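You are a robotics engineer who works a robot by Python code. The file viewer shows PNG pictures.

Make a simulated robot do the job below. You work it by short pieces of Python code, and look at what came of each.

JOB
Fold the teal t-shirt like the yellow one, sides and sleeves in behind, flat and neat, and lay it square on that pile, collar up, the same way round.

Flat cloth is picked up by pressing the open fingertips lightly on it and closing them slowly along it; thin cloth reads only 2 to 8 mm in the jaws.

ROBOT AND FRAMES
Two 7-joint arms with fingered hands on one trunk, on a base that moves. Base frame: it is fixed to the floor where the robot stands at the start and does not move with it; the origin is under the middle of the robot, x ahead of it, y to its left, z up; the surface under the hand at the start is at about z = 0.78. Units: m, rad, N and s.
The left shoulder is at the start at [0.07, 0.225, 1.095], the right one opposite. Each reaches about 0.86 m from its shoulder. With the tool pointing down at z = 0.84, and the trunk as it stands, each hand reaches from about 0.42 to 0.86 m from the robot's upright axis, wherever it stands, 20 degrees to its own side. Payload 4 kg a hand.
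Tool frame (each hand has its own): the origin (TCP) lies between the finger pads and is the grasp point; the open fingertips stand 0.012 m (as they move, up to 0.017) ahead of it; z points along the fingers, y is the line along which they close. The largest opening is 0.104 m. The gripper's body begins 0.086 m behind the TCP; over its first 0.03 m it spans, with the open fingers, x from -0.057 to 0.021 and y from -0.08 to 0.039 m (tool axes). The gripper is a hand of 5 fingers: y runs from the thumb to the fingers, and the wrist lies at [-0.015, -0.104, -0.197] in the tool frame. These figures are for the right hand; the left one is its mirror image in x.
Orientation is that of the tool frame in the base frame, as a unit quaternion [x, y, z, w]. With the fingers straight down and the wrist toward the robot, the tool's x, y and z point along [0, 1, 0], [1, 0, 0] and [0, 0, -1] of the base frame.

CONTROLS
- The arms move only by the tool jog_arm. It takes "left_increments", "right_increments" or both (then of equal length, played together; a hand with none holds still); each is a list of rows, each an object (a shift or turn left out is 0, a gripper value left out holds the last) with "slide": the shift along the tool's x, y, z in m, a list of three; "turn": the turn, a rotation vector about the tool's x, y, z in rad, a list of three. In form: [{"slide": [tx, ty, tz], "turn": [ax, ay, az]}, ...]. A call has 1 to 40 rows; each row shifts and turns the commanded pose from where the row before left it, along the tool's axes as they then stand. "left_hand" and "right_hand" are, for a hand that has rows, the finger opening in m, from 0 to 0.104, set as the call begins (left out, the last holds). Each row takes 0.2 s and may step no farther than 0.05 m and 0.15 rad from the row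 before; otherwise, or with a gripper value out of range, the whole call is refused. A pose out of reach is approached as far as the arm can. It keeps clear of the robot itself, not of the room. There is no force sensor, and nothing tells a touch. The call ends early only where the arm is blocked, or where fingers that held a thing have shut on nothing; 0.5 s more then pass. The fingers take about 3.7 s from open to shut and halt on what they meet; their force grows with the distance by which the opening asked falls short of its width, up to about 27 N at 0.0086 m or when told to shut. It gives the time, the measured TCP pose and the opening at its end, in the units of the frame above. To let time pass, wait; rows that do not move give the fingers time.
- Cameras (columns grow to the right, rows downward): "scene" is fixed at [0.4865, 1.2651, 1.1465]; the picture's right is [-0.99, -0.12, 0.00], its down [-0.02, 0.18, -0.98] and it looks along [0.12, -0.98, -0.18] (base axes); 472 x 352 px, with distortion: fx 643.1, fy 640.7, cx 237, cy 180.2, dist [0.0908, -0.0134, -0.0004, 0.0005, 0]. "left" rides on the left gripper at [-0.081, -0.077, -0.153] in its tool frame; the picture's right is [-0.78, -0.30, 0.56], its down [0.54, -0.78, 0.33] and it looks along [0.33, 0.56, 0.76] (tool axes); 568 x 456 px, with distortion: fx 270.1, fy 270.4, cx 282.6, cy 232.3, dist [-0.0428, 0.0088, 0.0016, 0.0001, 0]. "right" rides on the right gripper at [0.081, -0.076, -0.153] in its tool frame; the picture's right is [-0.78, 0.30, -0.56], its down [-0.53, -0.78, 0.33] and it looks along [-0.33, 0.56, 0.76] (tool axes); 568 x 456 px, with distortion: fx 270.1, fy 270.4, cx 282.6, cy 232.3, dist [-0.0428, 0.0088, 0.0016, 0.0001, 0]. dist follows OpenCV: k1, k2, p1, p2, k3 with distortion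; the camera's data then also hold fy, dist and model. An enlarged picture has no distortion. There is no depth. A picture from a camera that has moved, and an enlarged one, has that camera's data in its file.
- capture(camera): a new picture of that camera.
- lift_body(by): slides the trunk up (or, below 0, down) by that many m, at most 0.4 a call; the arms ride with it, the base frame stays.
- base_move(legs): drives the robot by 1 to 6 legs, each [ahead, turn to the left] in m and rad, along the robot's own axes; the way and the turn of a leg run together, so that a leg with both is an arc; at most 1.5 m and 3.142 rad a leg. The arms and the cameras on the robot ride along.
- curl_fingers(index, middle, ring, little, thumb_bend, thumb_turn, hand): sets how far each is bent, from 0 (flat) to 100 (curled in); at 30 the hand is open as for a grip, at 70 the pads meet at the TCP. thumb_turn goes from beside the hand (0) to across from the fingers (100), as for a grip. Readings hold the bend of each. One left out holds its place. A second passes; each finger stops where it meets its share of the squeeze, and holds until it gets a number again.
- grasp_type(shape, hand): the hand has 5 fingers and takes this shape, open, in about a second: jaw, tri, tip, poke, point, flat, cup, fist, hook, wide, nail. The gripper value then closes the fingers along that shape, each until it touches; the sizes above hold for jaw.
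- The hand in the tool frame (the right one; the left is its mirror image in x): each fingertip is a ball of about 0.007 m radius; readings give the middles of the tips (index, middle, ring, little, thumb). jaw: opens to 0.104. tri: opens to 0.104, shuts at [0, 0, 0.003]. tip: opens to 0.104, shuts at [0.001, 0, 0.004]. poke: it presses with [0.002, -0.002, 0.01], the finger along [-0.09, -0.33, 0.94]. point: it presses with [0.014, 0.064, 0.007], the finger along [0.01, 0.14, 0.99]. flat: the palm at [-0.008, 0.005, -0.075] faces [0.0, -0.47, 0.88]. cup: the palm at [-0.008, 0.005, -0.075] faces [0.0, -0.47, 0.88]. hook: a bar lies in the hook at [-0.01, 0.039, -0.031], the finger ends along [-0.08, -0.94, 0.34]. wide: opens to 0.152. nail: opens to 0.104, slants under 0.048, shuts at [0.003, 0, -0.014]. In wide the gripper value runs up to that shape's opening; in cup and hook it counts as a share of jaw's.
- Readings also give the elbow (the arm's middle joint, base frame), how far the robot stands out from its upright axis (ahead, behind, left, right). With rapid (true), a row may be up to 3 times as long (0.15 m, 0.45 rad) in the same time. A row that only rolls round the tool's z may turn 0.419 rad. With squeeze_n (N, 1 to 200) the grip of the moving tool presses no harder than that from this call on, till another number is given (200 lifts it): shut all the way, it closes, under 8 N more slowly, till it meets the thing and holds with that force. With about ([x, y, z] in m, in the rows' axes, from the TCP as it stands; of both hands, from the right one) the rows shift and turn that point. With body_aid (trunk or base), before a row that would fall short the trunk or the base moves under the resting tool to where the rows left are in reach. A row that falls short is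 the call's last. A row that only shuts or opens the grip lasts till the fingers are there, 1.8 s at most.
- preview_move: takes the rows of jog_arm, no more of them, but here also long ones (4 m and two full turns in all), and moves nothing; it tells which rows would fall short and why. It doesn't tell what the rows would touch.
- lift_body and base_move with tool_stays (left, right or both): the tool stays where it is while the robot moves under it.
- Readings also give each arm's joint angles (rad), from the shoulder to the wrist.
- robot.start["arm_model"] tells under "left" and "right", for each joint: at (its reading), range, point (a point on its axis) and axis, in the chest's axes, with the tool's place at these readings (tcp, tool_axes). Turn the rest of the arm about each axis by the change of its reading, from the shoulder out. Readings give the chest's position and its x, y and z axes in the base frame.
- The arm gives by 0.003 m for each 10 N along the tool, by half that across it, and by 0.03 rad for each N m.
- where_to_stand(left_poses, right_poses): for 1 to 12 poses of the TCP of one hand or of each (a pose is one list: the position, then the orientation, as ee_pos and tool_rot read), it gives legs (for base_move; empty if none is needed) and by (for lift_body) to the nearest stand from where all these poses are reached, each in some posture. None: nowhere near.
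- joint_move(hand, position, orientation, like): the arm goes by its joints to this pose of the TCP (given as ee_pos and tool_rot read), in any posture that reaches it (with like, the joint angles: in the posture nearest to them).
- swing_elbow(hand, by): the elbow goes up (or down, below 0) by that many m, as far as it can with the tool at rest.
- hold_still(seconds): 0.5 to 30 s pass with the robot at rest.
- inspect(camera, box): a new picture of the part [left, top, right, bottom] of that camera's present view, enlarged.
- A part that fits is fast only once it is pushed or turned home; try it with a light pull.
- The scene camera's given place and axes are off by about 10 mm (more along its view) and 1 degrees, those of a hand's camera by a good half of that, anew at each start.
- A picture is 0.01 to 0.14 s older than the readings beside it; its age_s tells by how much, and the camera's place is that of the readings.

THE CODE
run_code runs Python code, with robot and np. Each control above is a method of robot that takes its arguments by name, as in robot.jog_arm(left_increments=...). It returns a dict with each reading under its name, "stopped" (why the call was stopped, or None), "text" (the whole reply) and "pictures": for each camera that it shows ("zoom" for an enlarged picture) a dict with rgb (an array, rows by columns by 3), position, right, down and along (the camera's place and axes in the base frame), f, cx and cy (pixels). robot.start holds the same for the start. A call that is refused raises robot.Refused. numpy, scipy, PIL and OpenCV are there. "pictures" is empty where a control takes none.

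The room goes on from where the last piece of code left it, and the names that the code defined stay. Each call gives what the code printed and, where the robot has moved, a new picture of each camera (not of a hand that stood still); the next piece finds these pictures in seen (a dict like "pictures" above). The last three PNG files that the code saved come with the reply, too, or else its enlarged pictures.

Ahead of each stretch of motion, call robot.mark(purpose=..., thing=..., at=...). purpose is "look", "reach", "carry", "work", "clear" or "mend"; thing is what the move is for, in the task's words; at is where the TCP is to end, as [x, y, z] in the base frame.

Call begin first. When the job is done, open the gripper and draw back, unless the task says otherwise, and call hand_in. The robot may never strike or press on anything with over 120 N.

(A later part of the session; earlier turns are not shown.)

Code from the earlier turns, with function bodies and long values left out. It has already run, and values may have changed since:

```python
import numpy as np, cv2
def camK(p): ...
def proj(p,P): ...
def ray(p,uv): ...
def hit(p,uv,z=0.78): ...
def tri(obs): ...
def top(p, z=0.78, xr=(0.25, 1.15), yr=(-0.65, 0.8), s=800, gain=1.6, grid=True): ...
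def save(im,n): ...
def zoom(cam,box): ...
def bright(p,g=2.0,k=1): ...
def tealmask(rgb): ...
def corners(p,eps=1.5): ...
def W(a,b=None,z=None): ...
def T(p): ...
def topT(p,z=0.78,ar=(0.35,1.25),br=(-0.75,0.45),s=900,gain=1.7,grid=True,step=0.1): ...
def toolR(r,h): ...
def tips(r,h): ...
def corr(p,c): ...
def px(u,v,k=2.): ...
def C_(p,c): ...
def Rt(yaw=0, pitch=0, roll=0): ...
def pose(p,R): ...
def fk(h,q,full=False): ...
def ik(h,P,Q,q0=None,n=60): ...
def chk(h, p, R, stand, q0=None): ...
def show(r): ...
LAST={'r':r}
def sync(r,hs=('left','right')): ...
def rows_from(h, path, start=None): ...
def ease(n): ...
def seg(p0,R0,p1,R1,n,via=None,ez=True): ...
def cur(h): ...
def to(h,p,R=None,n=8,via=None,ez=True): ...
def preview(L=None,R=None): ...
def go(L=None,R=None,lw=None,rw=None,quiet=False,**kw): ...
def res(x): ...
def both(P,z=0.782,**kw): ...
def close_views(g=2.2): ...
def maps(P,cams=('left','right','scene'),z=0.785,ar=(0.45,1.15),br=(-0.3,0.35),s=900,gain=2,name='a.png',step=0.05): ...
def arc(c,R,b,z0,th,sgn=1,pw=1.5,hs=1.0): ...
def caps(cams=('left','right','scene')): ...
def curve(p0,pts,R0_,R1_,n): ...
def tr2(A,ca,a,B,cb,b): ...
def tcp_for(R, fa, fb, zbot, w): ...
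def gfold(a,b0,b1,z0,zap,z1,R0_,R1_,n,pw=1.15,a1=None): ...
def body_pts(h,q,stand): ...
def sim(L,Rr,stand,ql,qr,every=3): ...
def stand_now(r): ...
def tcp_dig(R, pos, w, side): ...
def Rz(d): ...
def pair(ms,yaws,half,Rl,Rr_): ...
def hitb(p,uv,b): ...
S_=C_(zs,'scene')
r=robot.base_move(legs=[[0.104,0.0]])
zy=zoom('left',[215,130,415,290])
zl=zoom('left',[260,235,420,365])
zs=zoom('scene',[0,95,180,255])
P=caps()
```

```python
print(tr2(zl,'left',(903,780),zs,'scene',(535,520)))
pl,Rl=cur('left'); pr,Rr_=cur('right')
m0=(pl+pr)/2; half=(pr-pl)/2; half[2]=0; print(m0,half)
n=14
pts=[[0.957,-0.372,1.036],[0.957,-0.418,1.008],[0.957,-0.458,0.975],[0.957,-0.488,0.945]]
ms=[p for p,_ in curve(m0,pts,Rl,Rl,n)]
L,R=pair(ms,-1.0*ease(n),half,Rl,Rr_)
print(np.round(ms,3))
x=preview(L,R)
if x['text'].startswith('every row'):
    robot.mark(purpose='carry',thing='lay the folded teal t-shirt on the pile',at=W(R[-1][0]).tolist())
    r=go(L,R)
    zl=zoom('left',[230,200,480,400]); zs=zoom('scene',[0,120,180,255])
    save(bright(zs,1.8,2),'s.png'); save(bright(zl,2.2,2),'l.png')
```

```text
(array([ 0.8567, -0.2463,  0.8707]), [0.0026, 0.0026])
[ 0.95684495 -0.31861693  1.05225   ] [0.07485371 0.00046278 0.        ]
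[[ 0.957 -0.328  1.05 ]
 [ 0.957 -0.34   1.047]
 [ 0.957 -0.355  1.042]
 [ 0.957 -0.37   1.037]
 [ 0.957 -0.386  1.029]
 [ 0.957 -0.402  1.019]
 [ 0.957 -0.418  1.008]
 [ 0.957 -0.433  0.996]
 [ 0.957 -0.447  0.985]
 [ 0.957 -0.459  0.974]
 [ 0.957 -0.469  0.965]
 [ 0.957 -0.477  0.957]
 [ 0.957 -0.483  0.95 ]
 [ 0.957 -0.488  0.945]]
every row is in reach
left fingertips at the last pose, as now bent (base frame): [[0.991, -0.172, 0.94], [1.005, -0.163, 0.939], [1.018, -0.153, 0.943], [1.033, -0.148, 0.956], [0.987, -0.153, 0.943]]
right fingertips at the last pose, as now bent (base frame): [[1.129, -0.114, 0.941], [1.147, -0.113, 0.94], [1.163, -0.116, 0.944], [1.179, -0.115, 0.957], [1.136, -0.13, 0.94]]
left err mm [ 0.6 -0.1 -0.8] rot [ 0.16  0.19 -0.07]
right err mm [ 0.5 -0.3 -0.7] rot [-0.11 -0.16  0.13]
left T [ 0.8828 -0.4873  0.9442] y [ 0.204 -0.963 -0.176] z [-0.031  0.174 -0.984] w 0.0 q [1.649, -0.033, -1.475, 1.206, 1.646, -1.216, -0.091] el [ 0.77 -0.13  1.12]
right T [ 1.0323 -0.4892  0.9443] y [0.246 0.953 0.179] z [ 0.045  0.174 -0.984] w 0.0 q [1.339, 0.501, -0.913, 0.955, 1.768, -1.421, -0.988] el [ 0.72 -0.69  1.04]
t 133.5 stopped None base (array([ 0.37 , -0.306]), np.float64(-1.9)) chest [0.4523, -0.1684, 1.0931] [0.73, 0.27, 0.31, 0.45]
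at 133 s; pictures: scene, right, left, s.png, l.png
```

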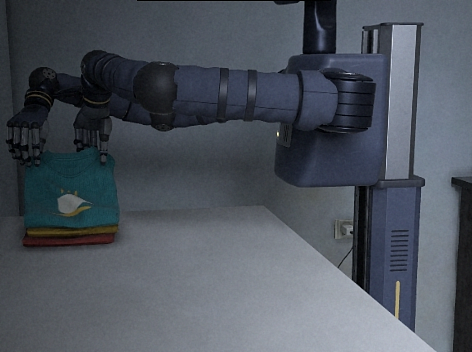

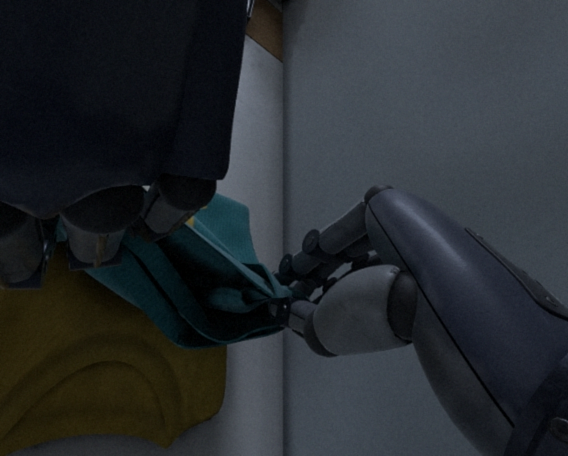

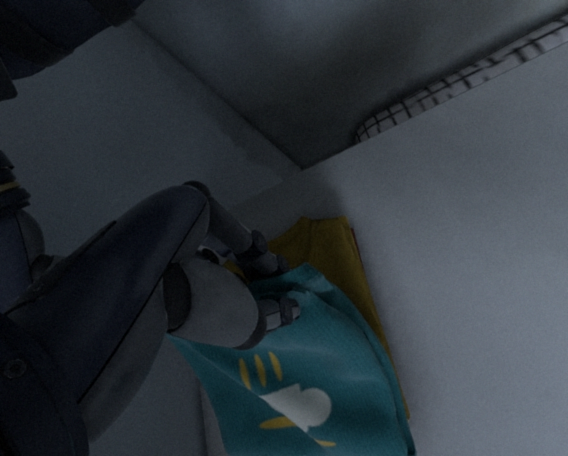

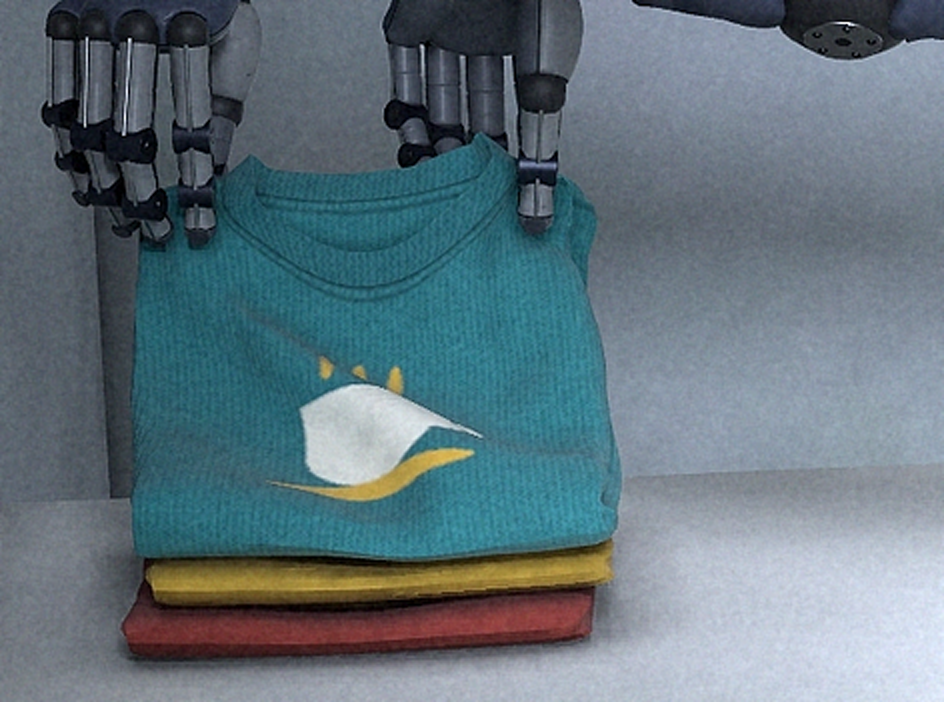

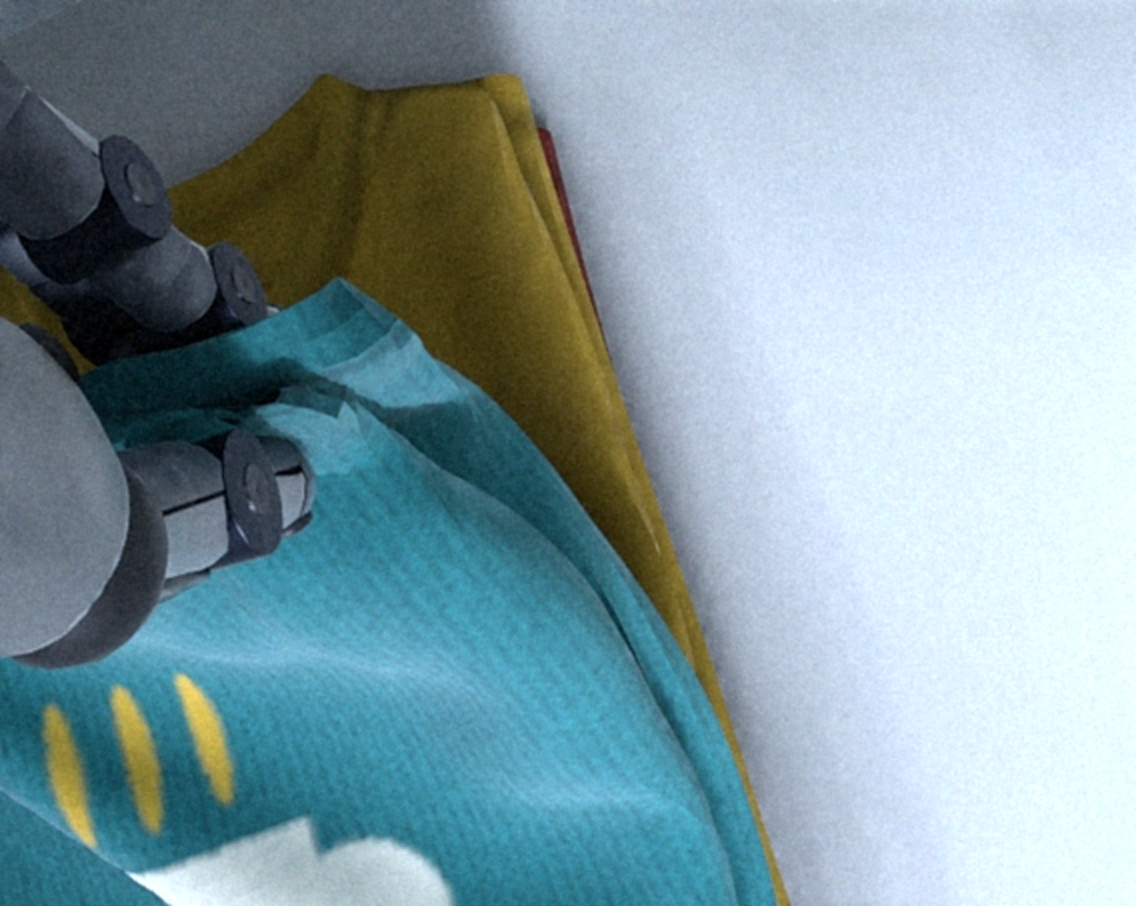

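```python
zl2=zoom('left',[330,356,455,456]); zr=zoom('right',[150,170,330,370])
save(np.hstack([bright(zl2,2.2,2)[:900],bright(zr,2.4,2)[:900]]),'l.png'); print(zl2['rgb'].shape,zr['rgb'].shape)
P=caps()
maps(P,cams=('left','right'),z=0.825,ar=(0.8,1.1),br=(-0.62,-0.28),s=2200,gain=2.6,name='a.png',step=0.02)
```

```text
(453, 568, 3) (453, 568, 3)
at 133 s; pictures: a.png
```

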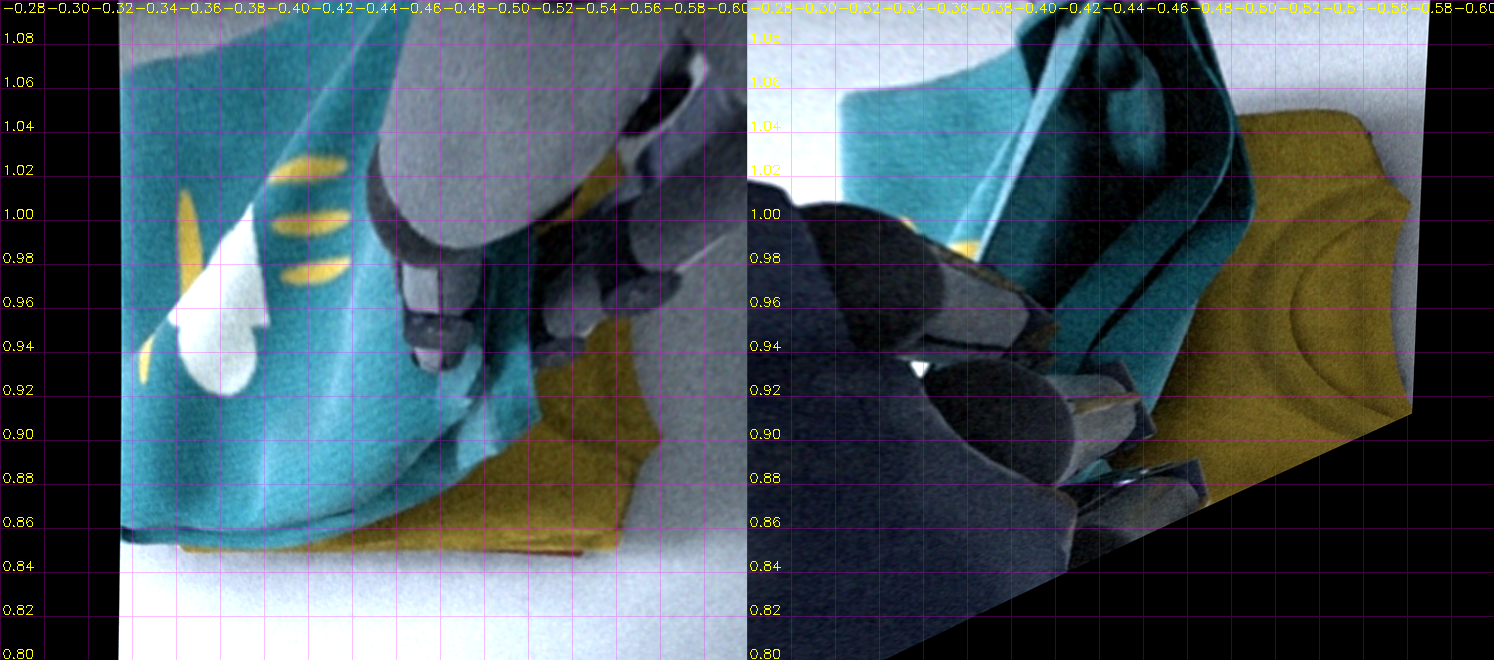

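```python
pl,Rl=cur('left'); pr,Rr_=cur('right')
m0=(pl+pr)/2; half=(pr-pl)/2; half[2]=0
n=11
pts=[[0.957,-0.512,0.926],[0.957,-0.530,0.898],[0.957,-0.542,0.869],[0.957,-0.547,0.843]]
ms=[p for p,_ in curve(m0,pts,Rl,Rl,n)]
L,R=pair(ms,0*ease(n),half,Rl,Rr_)
x=preview(L,R)
if x['text'].startswith('every row'):
    robot.mark(purpose='carry',thing='lay the folded teal t-shirt on the pile',at=W(R[-1][0]).tolist())
    r=go(L,R)
    zs=zoom('scene',[0,140,160,260]); P=caps()
    save(bright(zs,1.8,2),'s.png'); save(np.hstack([bright(P['left'],2.2,1.6),bright(P['right'],2.4,1.6)]),'l.png')
    maps(P,cams=('left','right'),z=0.832,ar=(0.8,1.1),br=(-0.62,-0.28),s=2200,gain=2.6,name='a.png',step=0.02)
```

```text
every row is in reach
left fingertips at the last pose, as now bent (base frame): [[1.01, -0.228, 0.838], [1.025, -0.219, 0.837], [1.038, -0.208, 0.841], [1.052, -0.203, 0.854], [1.006, -0.208, 0.841]]
right fingertips at the last pose, as now bent (base frame): [[1.149, -0.17, 0.839], [1.167, -0.168, 0.838], [1.183, -0.172, 0.842], [1.199, -0.17, 0.855], [1.156, -0.185, 0.838]]
left err mm [-0.8 -0.9  0.4] rot [0.16 0.2  0.04]
right err mm [ 0.5 -0.9  1.2] rot [-0.11 -0.16  0.13]
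left T [ 0.8813 -0.547   0.8434] y [ 0.202 -0.963 -0.176] z [-0.03   0.174 -0.984] w 0.0 q [1.484, -0.229, -1.569, 0.97, 1.552, -1.073, -0.148] el [ 0.76 -0.19  1.07]
right T [ 1.0323 -0.5488  0.8442] y [0.246 0.953 0.179] z [ 0.045  0.174 -0.984] w 0.0 q [1.185, 0.532, -0.869, 0.817, 1.766, -1.391, -1.248] el [ 0.7 -0.7  1. ]
t 135.9 stopped None base (array([ 0.37 , -0.306]), np.float64(-1.9)) chest [0.4517, -0.1687, 1.0947] [0.73, 0.27, 0.31, 0.46]
at 136 s; pictures: scene, right, left, s.png, l.png, a.png
```

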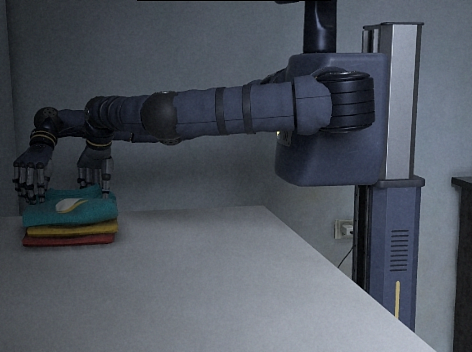

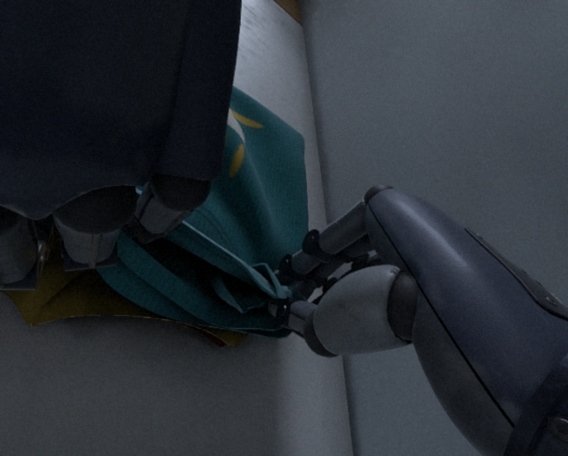

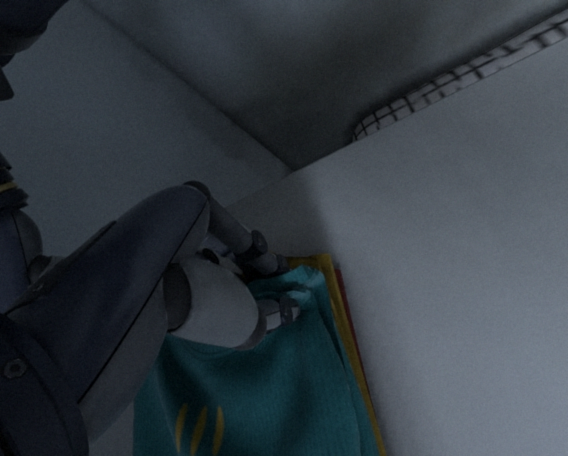

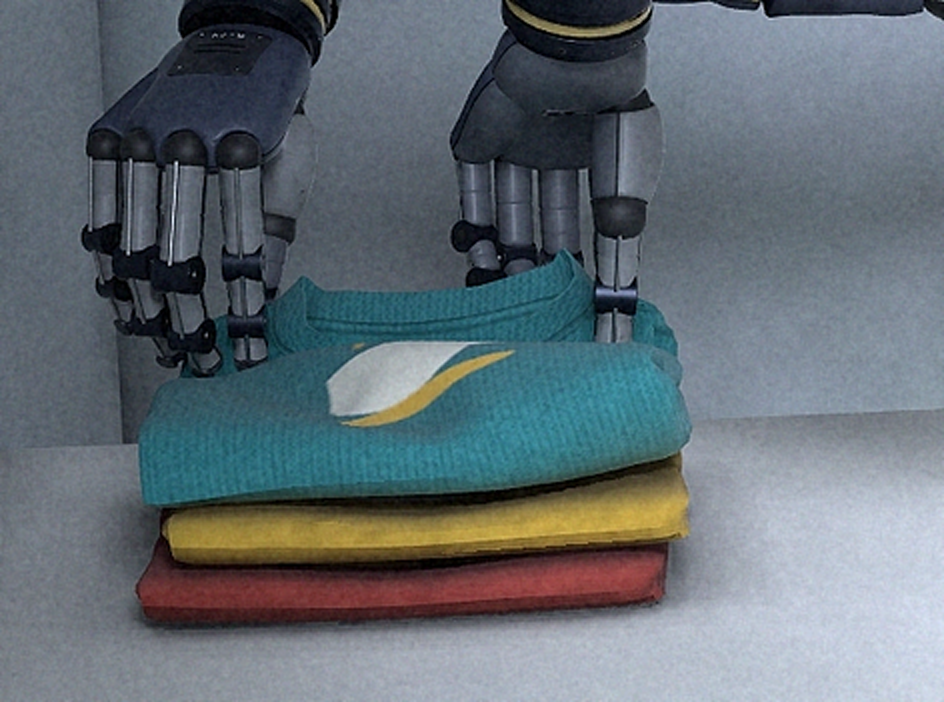

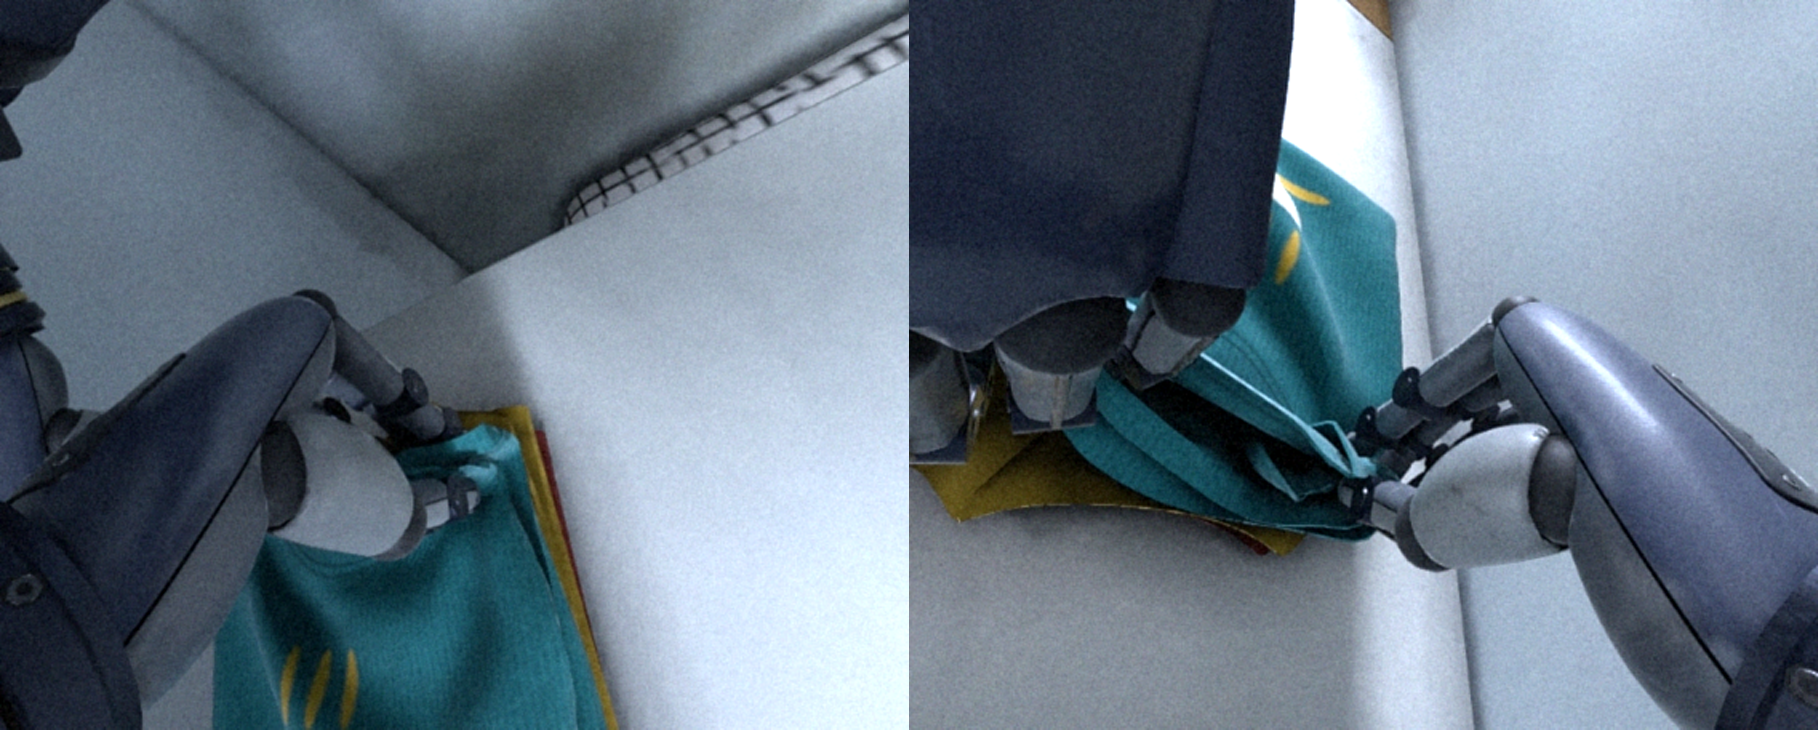

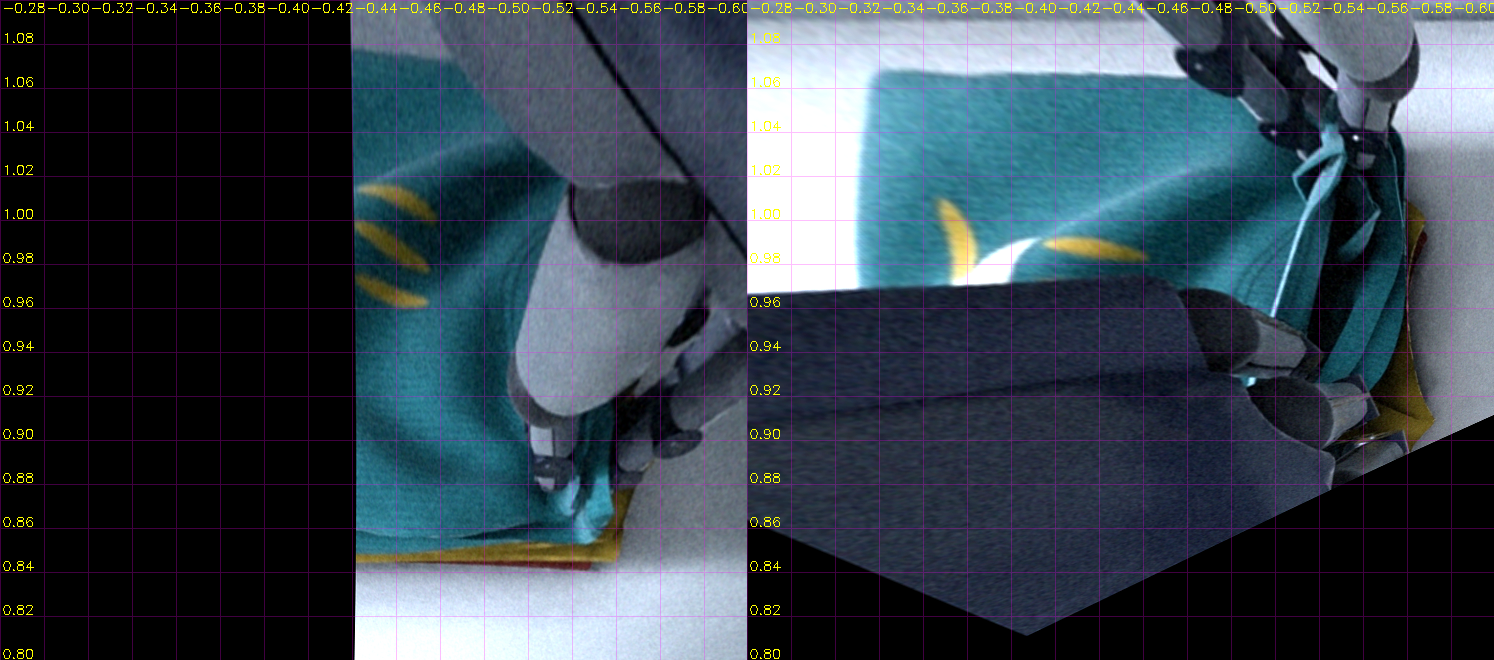

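```python
zr=zoom('right',[200,70,360,200]); save(bright(zr,2.4,2),'r.png')
zl=zoom('left',[120,330,400,456]); save(bright(zl,2.4,2),'l.png')
S_=C_(zs,'scene')
for nm,uv,bs in [('hump',(220,171),(-0.38,-0.42,-0.46)),('near hump',(320,173),(-0.38,-0.42,-0.46)),('fold far top',(70,217),(-0.345,)),('fold far bot',(72,251),(-0.345,)),('fold near',(345,217),(-0.345,)),('fold mid bot',(200,248),(-0.345,)),('yel near',(343,252),(-0.345,)),('yel far',(82,262),(-0.345,)),('collar n',(281,125),(-0.545,)),('collar f',(151,139),(-0.545,))]:
    print(nm,[hitb(S_,uv,b) for b in bs])
r=LAST['r']; print(T(tips(r,'left')).round(3)); print(T(tips(r,'right')).round(3))
```

```text
hump [array([ 0.9401, -0.38  ,  0.878 ]), array([ 0.9419, -0.42  ,  0.8702]), array([ 0.9437, -0.46  ,  0.8623])]
near hump [array([ 0.8674, -0.38  ,  0.8735]), array([ 0.8672, -0.42  ,  0.8655]), array([ 0.8669, -0.46  ,  0.8575])]
fold far top [array([ 1.044 , -0.345 ,  0.8557])]
fold far bot [array([ 1.044 , -0.345 ,  0.8307])]
fold near [array([ 0.8507, -0.345 ,  0.8467])]
fold mid bot [array([ 0.955 , -0.345 ,  0.8285])]
yel near [array([ 0.853 , -0.345 ,  0.8203])]
yel far [array([ 1.0376, -0.345 ,  0.8223])]
collar n [array([ 0.8968, -0.545 ,  0.8825])]
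collar f [array([ 1.0014, -0.545 ,  0.8747])]
[[ 0.876 -0.551  0.838]
 [ 0.893 -0.548  0.838]
 [ 0.909 -0.541  0.842]
 [ 0.924 -0.543  0.855]
 [ 0.879 -0.532  0.842]]
[[ 1.027 -0.542  0.841]
 [ 1.044 -0.548  0.84 ]
 [ 1.058 -0.555  0.844]
 [ 1.074 -0.56   0.857]
 [ 1.028 -0.56   0.84 ]]
at 136 s; pictures: r.png, l.png
```

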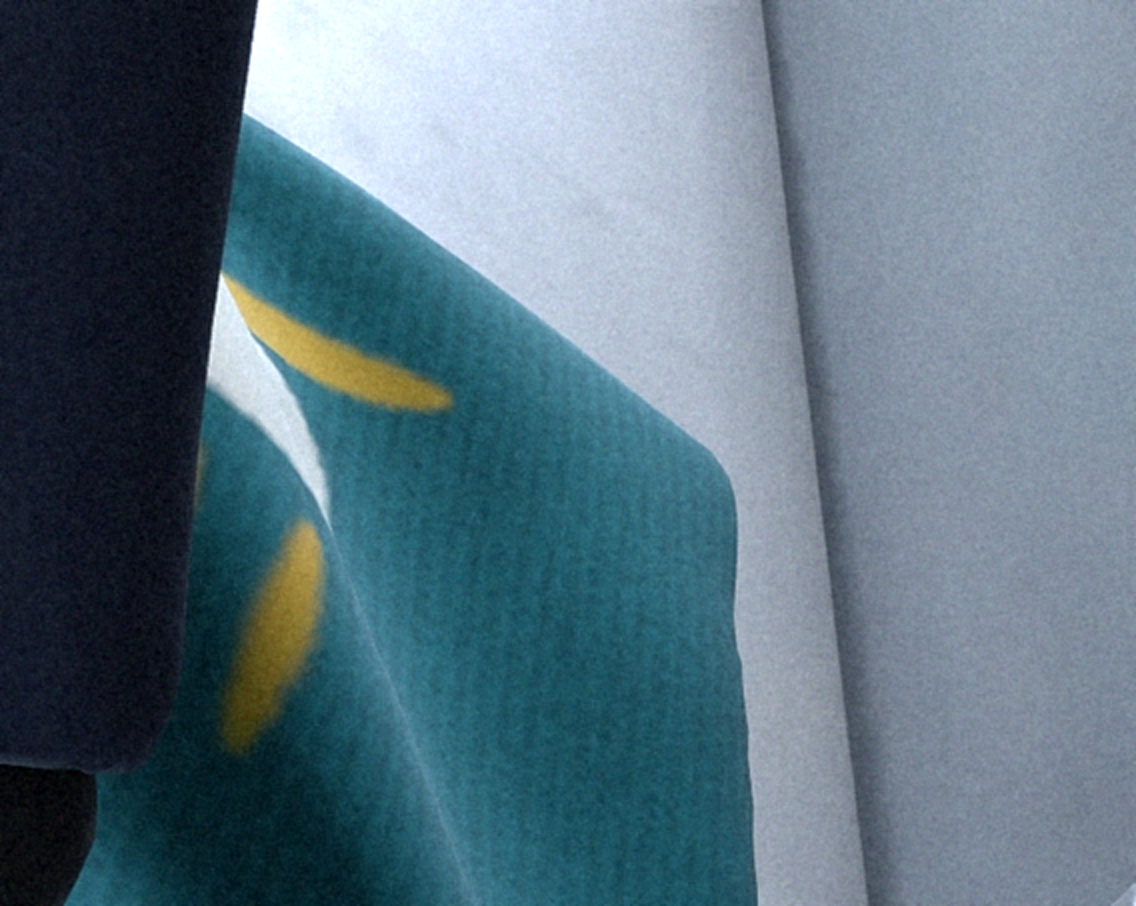

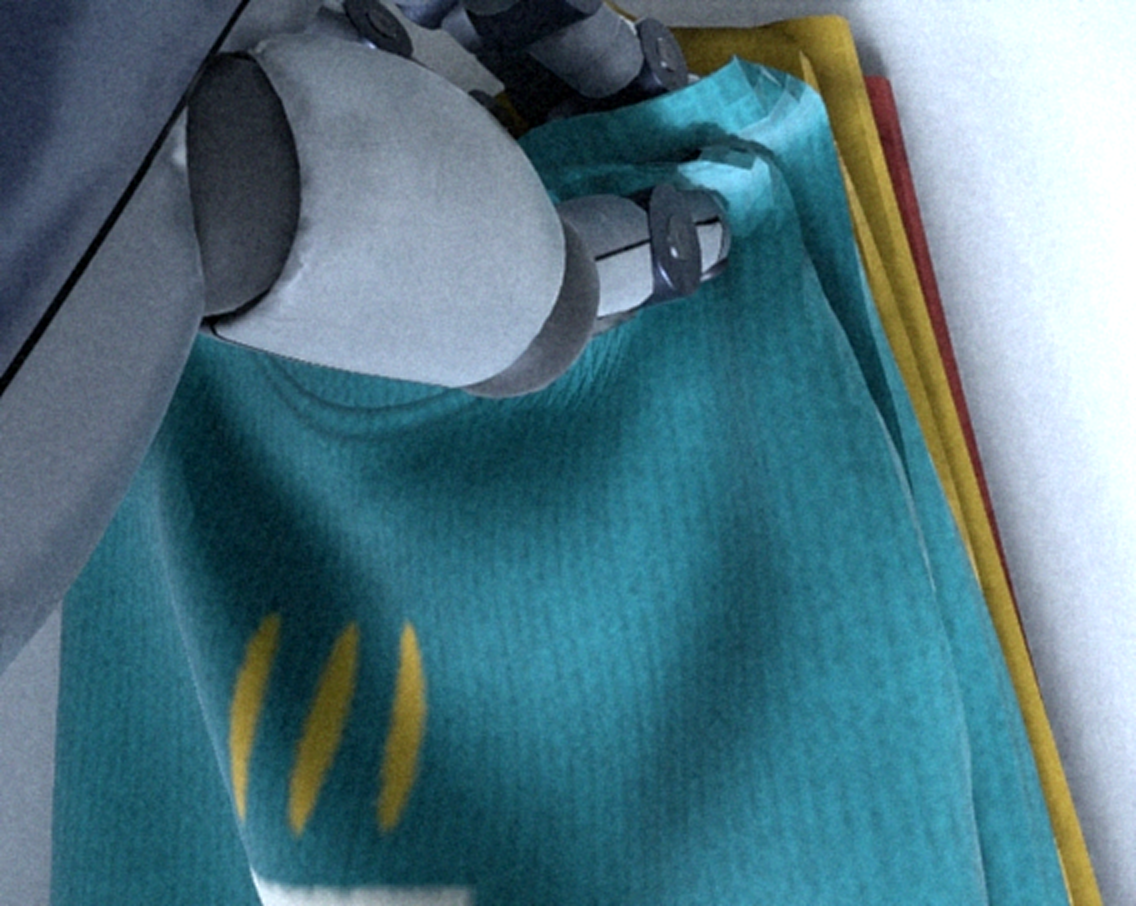

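```python
print(tr2(zr,'right',(728,470),zs,'scene',(141,434)))
pl,Rl=cur('left'); pr,Rr_=cur('right')
yl=T(Rl[:,1]); yr=T(Rr_[:,1])
n=8
L=to('left',pl+yl*0.015+[0,0,0.004],n=n,ez=False); R=to('right',pr-yr*0.022+[0,0,0.005],n=n,ez=False)
x=preview(L,R)
if x['text'].startswith('every row'):
    robot.mark(purpose='clear',thing='let go of the teal t-shirt on the pile',at=W(R[-1][0]).tolist())
    r=go(L,R,lw=0.042,rw=0.042)
    print(T(tips(r,'left')).round(3)); print(T(tips(r,'right')).round(3))
    zs=zoom('scene',[0,140,160,260]); P=caps()
    zl=zoom('left',[130,220,410,445]); zr=zoom('right',[90,160,370,385])
    save(bright(zs,1.8,2),'s.png'); save(bright(zl,2.4,2),'l.png'); save(bright(zr,2.6,2),'r.png')
```

```text
(array([ 1.0484, -0.3745,  0.8503]), [0.0013, 0.0013])
every row is in reach
left fingertips at the last pose, as now bent (base frame): [[1.018, -0.241, 0.839], [1.032, -0.232, 0.838], [1.046, -0.221, 0.843], [1.06, -0.216, 0.855], [1.014, -0.221, 0.843]]
right fingertips at the last pose, as now bent (base frame): [[1.151, -0.191, 0.84], [1.168, -0.19, 0.839], [1.185, -0.193, 0.843], [1.201, -0.192, 0.856], [1.158, -0.207, 0.839]]
left err mm [ 0.1 -0.4 -0.3] rot [0.16 0.2  0.04]
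right err mm [ 1.1 -0.1 -0.8] rot [ 0.01 -0.15  0.14]
left T [ 0.8853 -0.561   0.8441] y [ 0.202 -0.963 -0.176] z [-0.03   0.174 -0.984] w 0.0429 q [1.48, -0.288, -1.557, 0.874, 1.559, -1.082, -0.19] el [ 0.75 -0.21  1.07]
right T [ 1.0276 -0.5689  0.8433] y [0.246 0.953 0.177] z [ 0.044  0.172 -0.984] w 0.0423 q [1.18, 0.562, -0.855, 0.812, 1.773, -1.415, -1.276] el [ 0.7  -0.71  1.  ]
t 138.1 stopped None base (array([ 0.37 , -0.306]), np.float64(-1.9)) chest [0.4523, -0.1685, 1.0946] [0.73, 0.27, 0.31, 0.47]
[[ 0.885 -0.589  0.835]
 [ 0.902 -0.585  0.835]
 [ 0.918 -0.583  0.839]
 [ 0.935 -0.584  0.851]
 [ 0.879 -0.533  0.845]]
[[ 1.029 -0.54   0.844]
 [ 1.045 -0.545  0.844]
 [ 1.061 -0.548  0.848]
 [ 1.077 -0.553  0.86 ]
 [ 1.021 -0.595  0.836]]
at 138 s; pictures: scene, right, left, s.png, l.png, r.png
```

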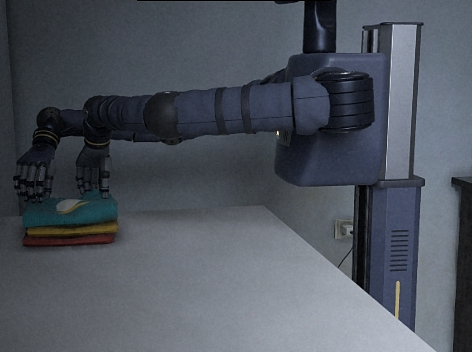

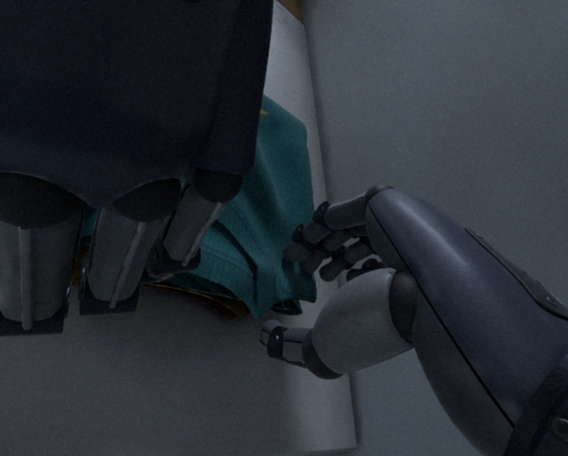

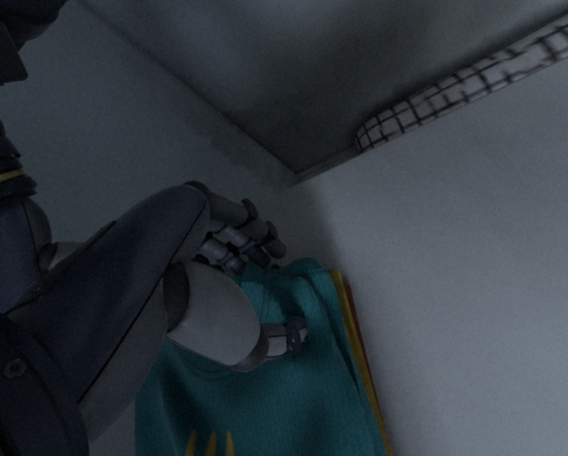

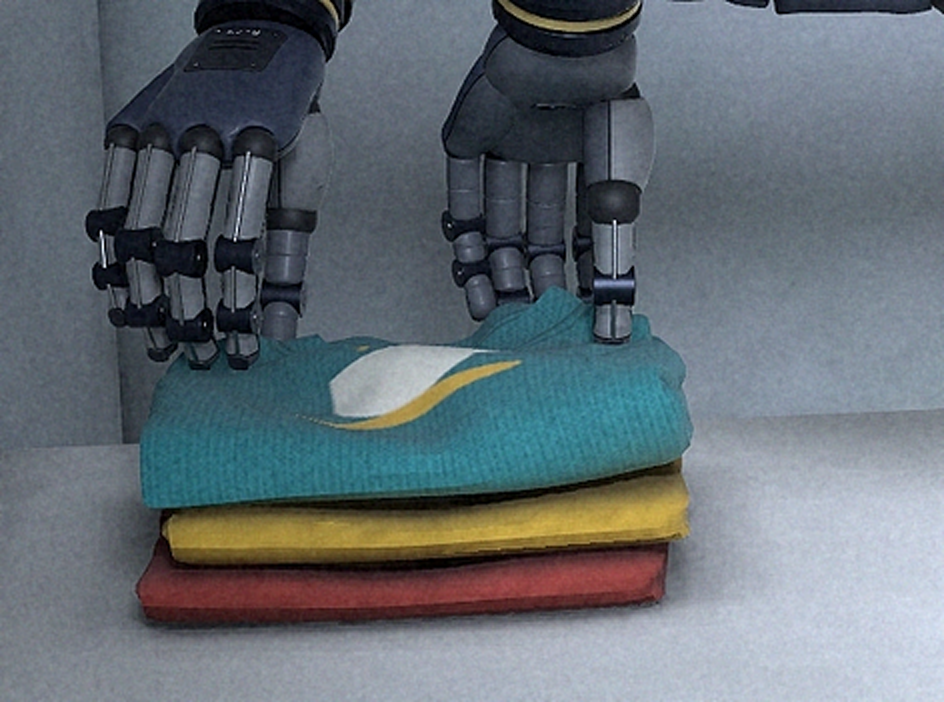

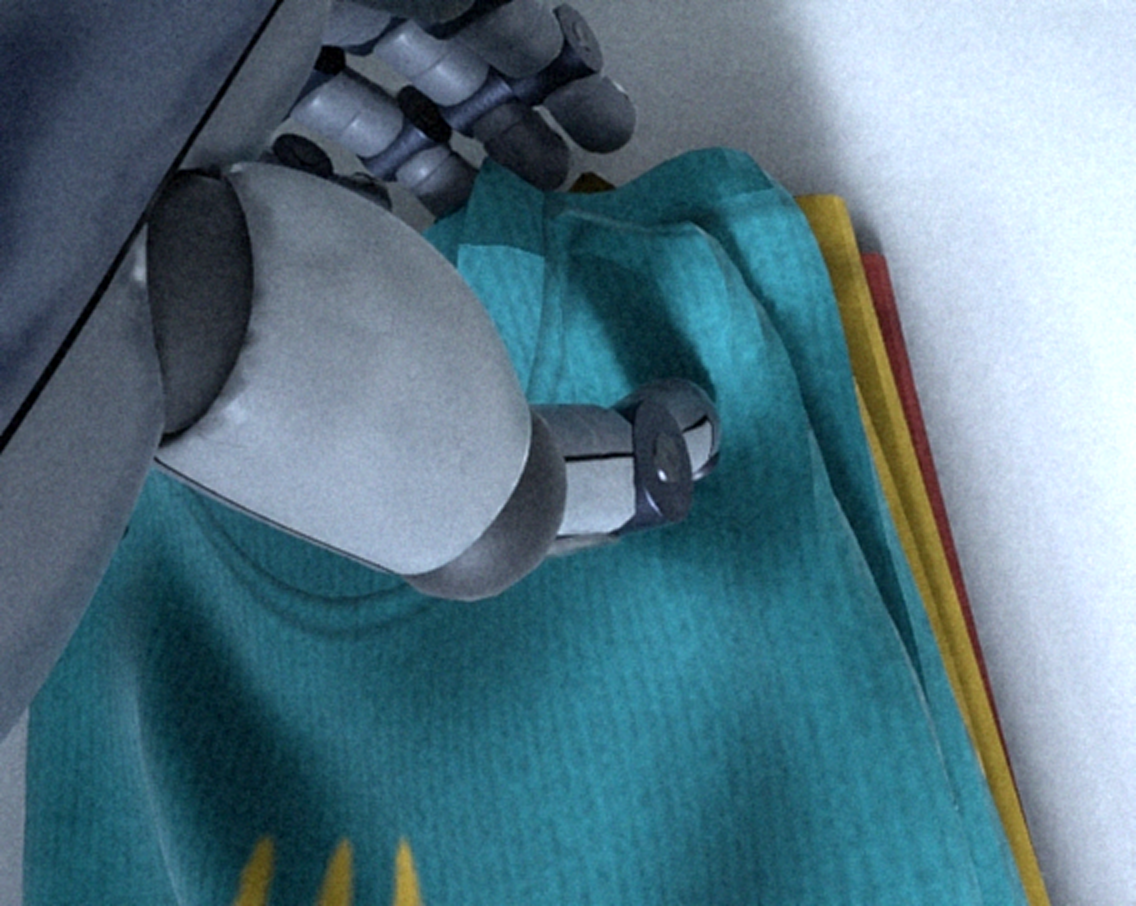

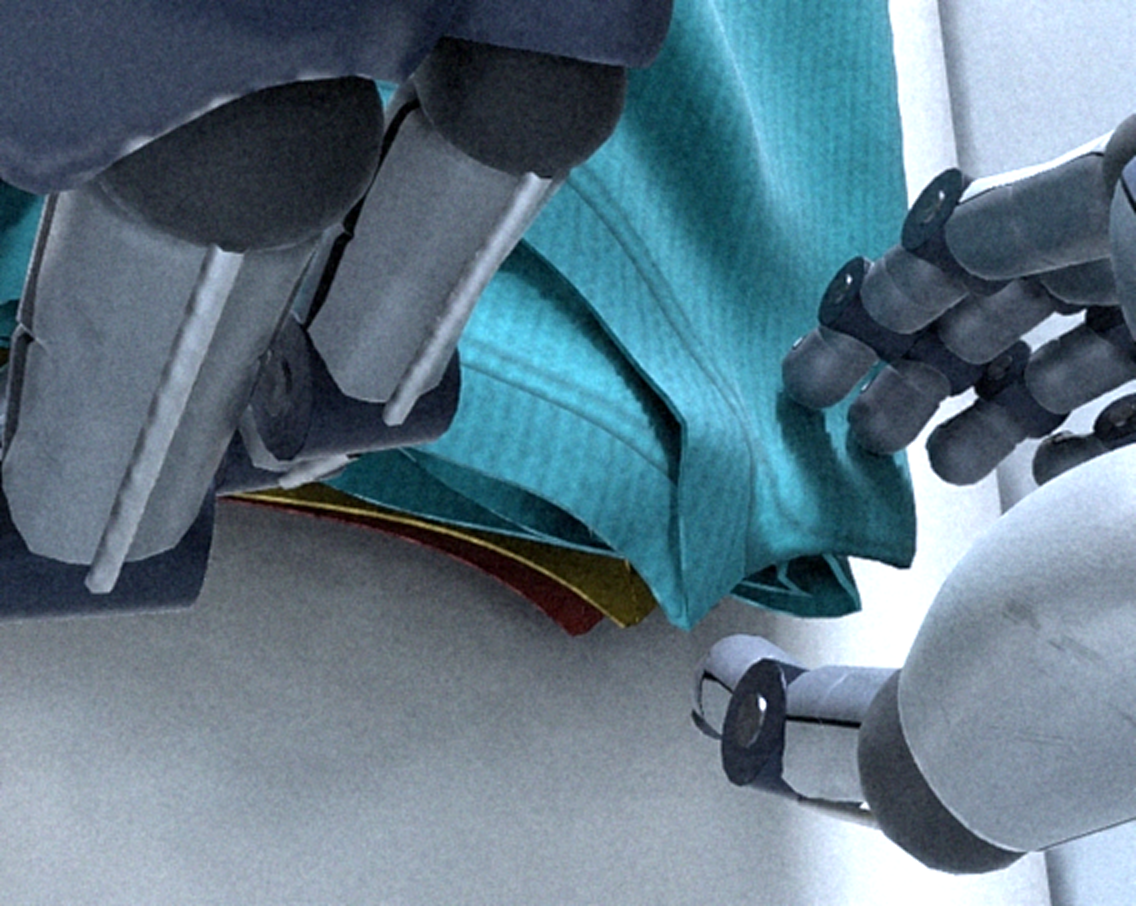

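```python
pl,Rl=cur('left'); pr,Rr_=cur('right')
n=7
L=to('left',pl+[-0.012,-0.013,-0.001],n=n); R=to('right',pr+[0.0,-0.01,0.06],n=n,via=[pr+[0,0,0.03]])
x=preview(L,R)
if x['text'].startswith('every row'):
    robot.mark(purpose='work',thing='smooth the teal t-shirt flat on the pile',at=W(L[-1][0]).tolist())
    r=go(L,R)
    print(T(tips(r,'left')).round(3))
    zs=zoom('scene',[0,140,160,260]); P=caps()
    zl=zoom('left',[130,220,410,445]); zr=zoom('right',[110,140,390,365])
    save(bright(zs,1.8,2),'s.png'); save(bright(zl,2.4,2),'l.png'); save(bright(zr,2.6,2),'r.png')
```

```text
every row is in reach
left fingertips at the last pose, as now bent (base frame): [[1.023, -0.277, 0.834], [1.038, -0.268, 0.834], [1.052, -0.261, 0.838], [1.068, -0.257, 0.849], [0.999, -0.226, 0.845]]
right fingertips at the last pose, as now bent (base frame): [[1.153, -0.177, 0.905], [1.17, -0.175, 0.905], [1.187, -0.174, 0.909], [1.202, -0.173, 0.921], [1.164, -0.233, 0.896]]
left err mm [ 0.1 -0.4 -0.9] rot [ 0.16  0.19 -0.07]
right err mm [ 0.8 -0.3 -0.4] rot [ 0.01 -0.15  0.14]
left T [ 0.8733 -0.574   0.8425] y [ 0.204 -0.963 -0.176] z [-0.031  0.174 -0.984] w 0.0429 q [1.475, -0.319, -1.562, 0.873, 1.541, -1.077, -0.157] el [ 0.75 -0.22  1.07]
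right T [ 1.0273 -0.5791  0.9037] y [0.246 0.953 0.177] z [ 0.044  0.172 -0.984] w 0.0423 q [1.279, 0.593, -0.871, 0.829, 1.799, -1.489, -1.208] el [ 0.7  -0.72  1.03]
t 139.9 stopped None base (array([ 0.37 , -0.306]), np.float64(-1.9)) chest [0.4523, -0.1686, 1.095] [0.73, 0.27, 0.31, 0.47]
[[ 0.873 -0.602  0.833]
 [ 0.89  -0.598  0.834]
 [ 0.906 -0.596  0.838]
 [ 0.923 -0.597  0.85 ]
 [ 0.867 -0.546  0.844]]
at 140 s; pictures: scene, right, left, s.png, l.png, r.png
```

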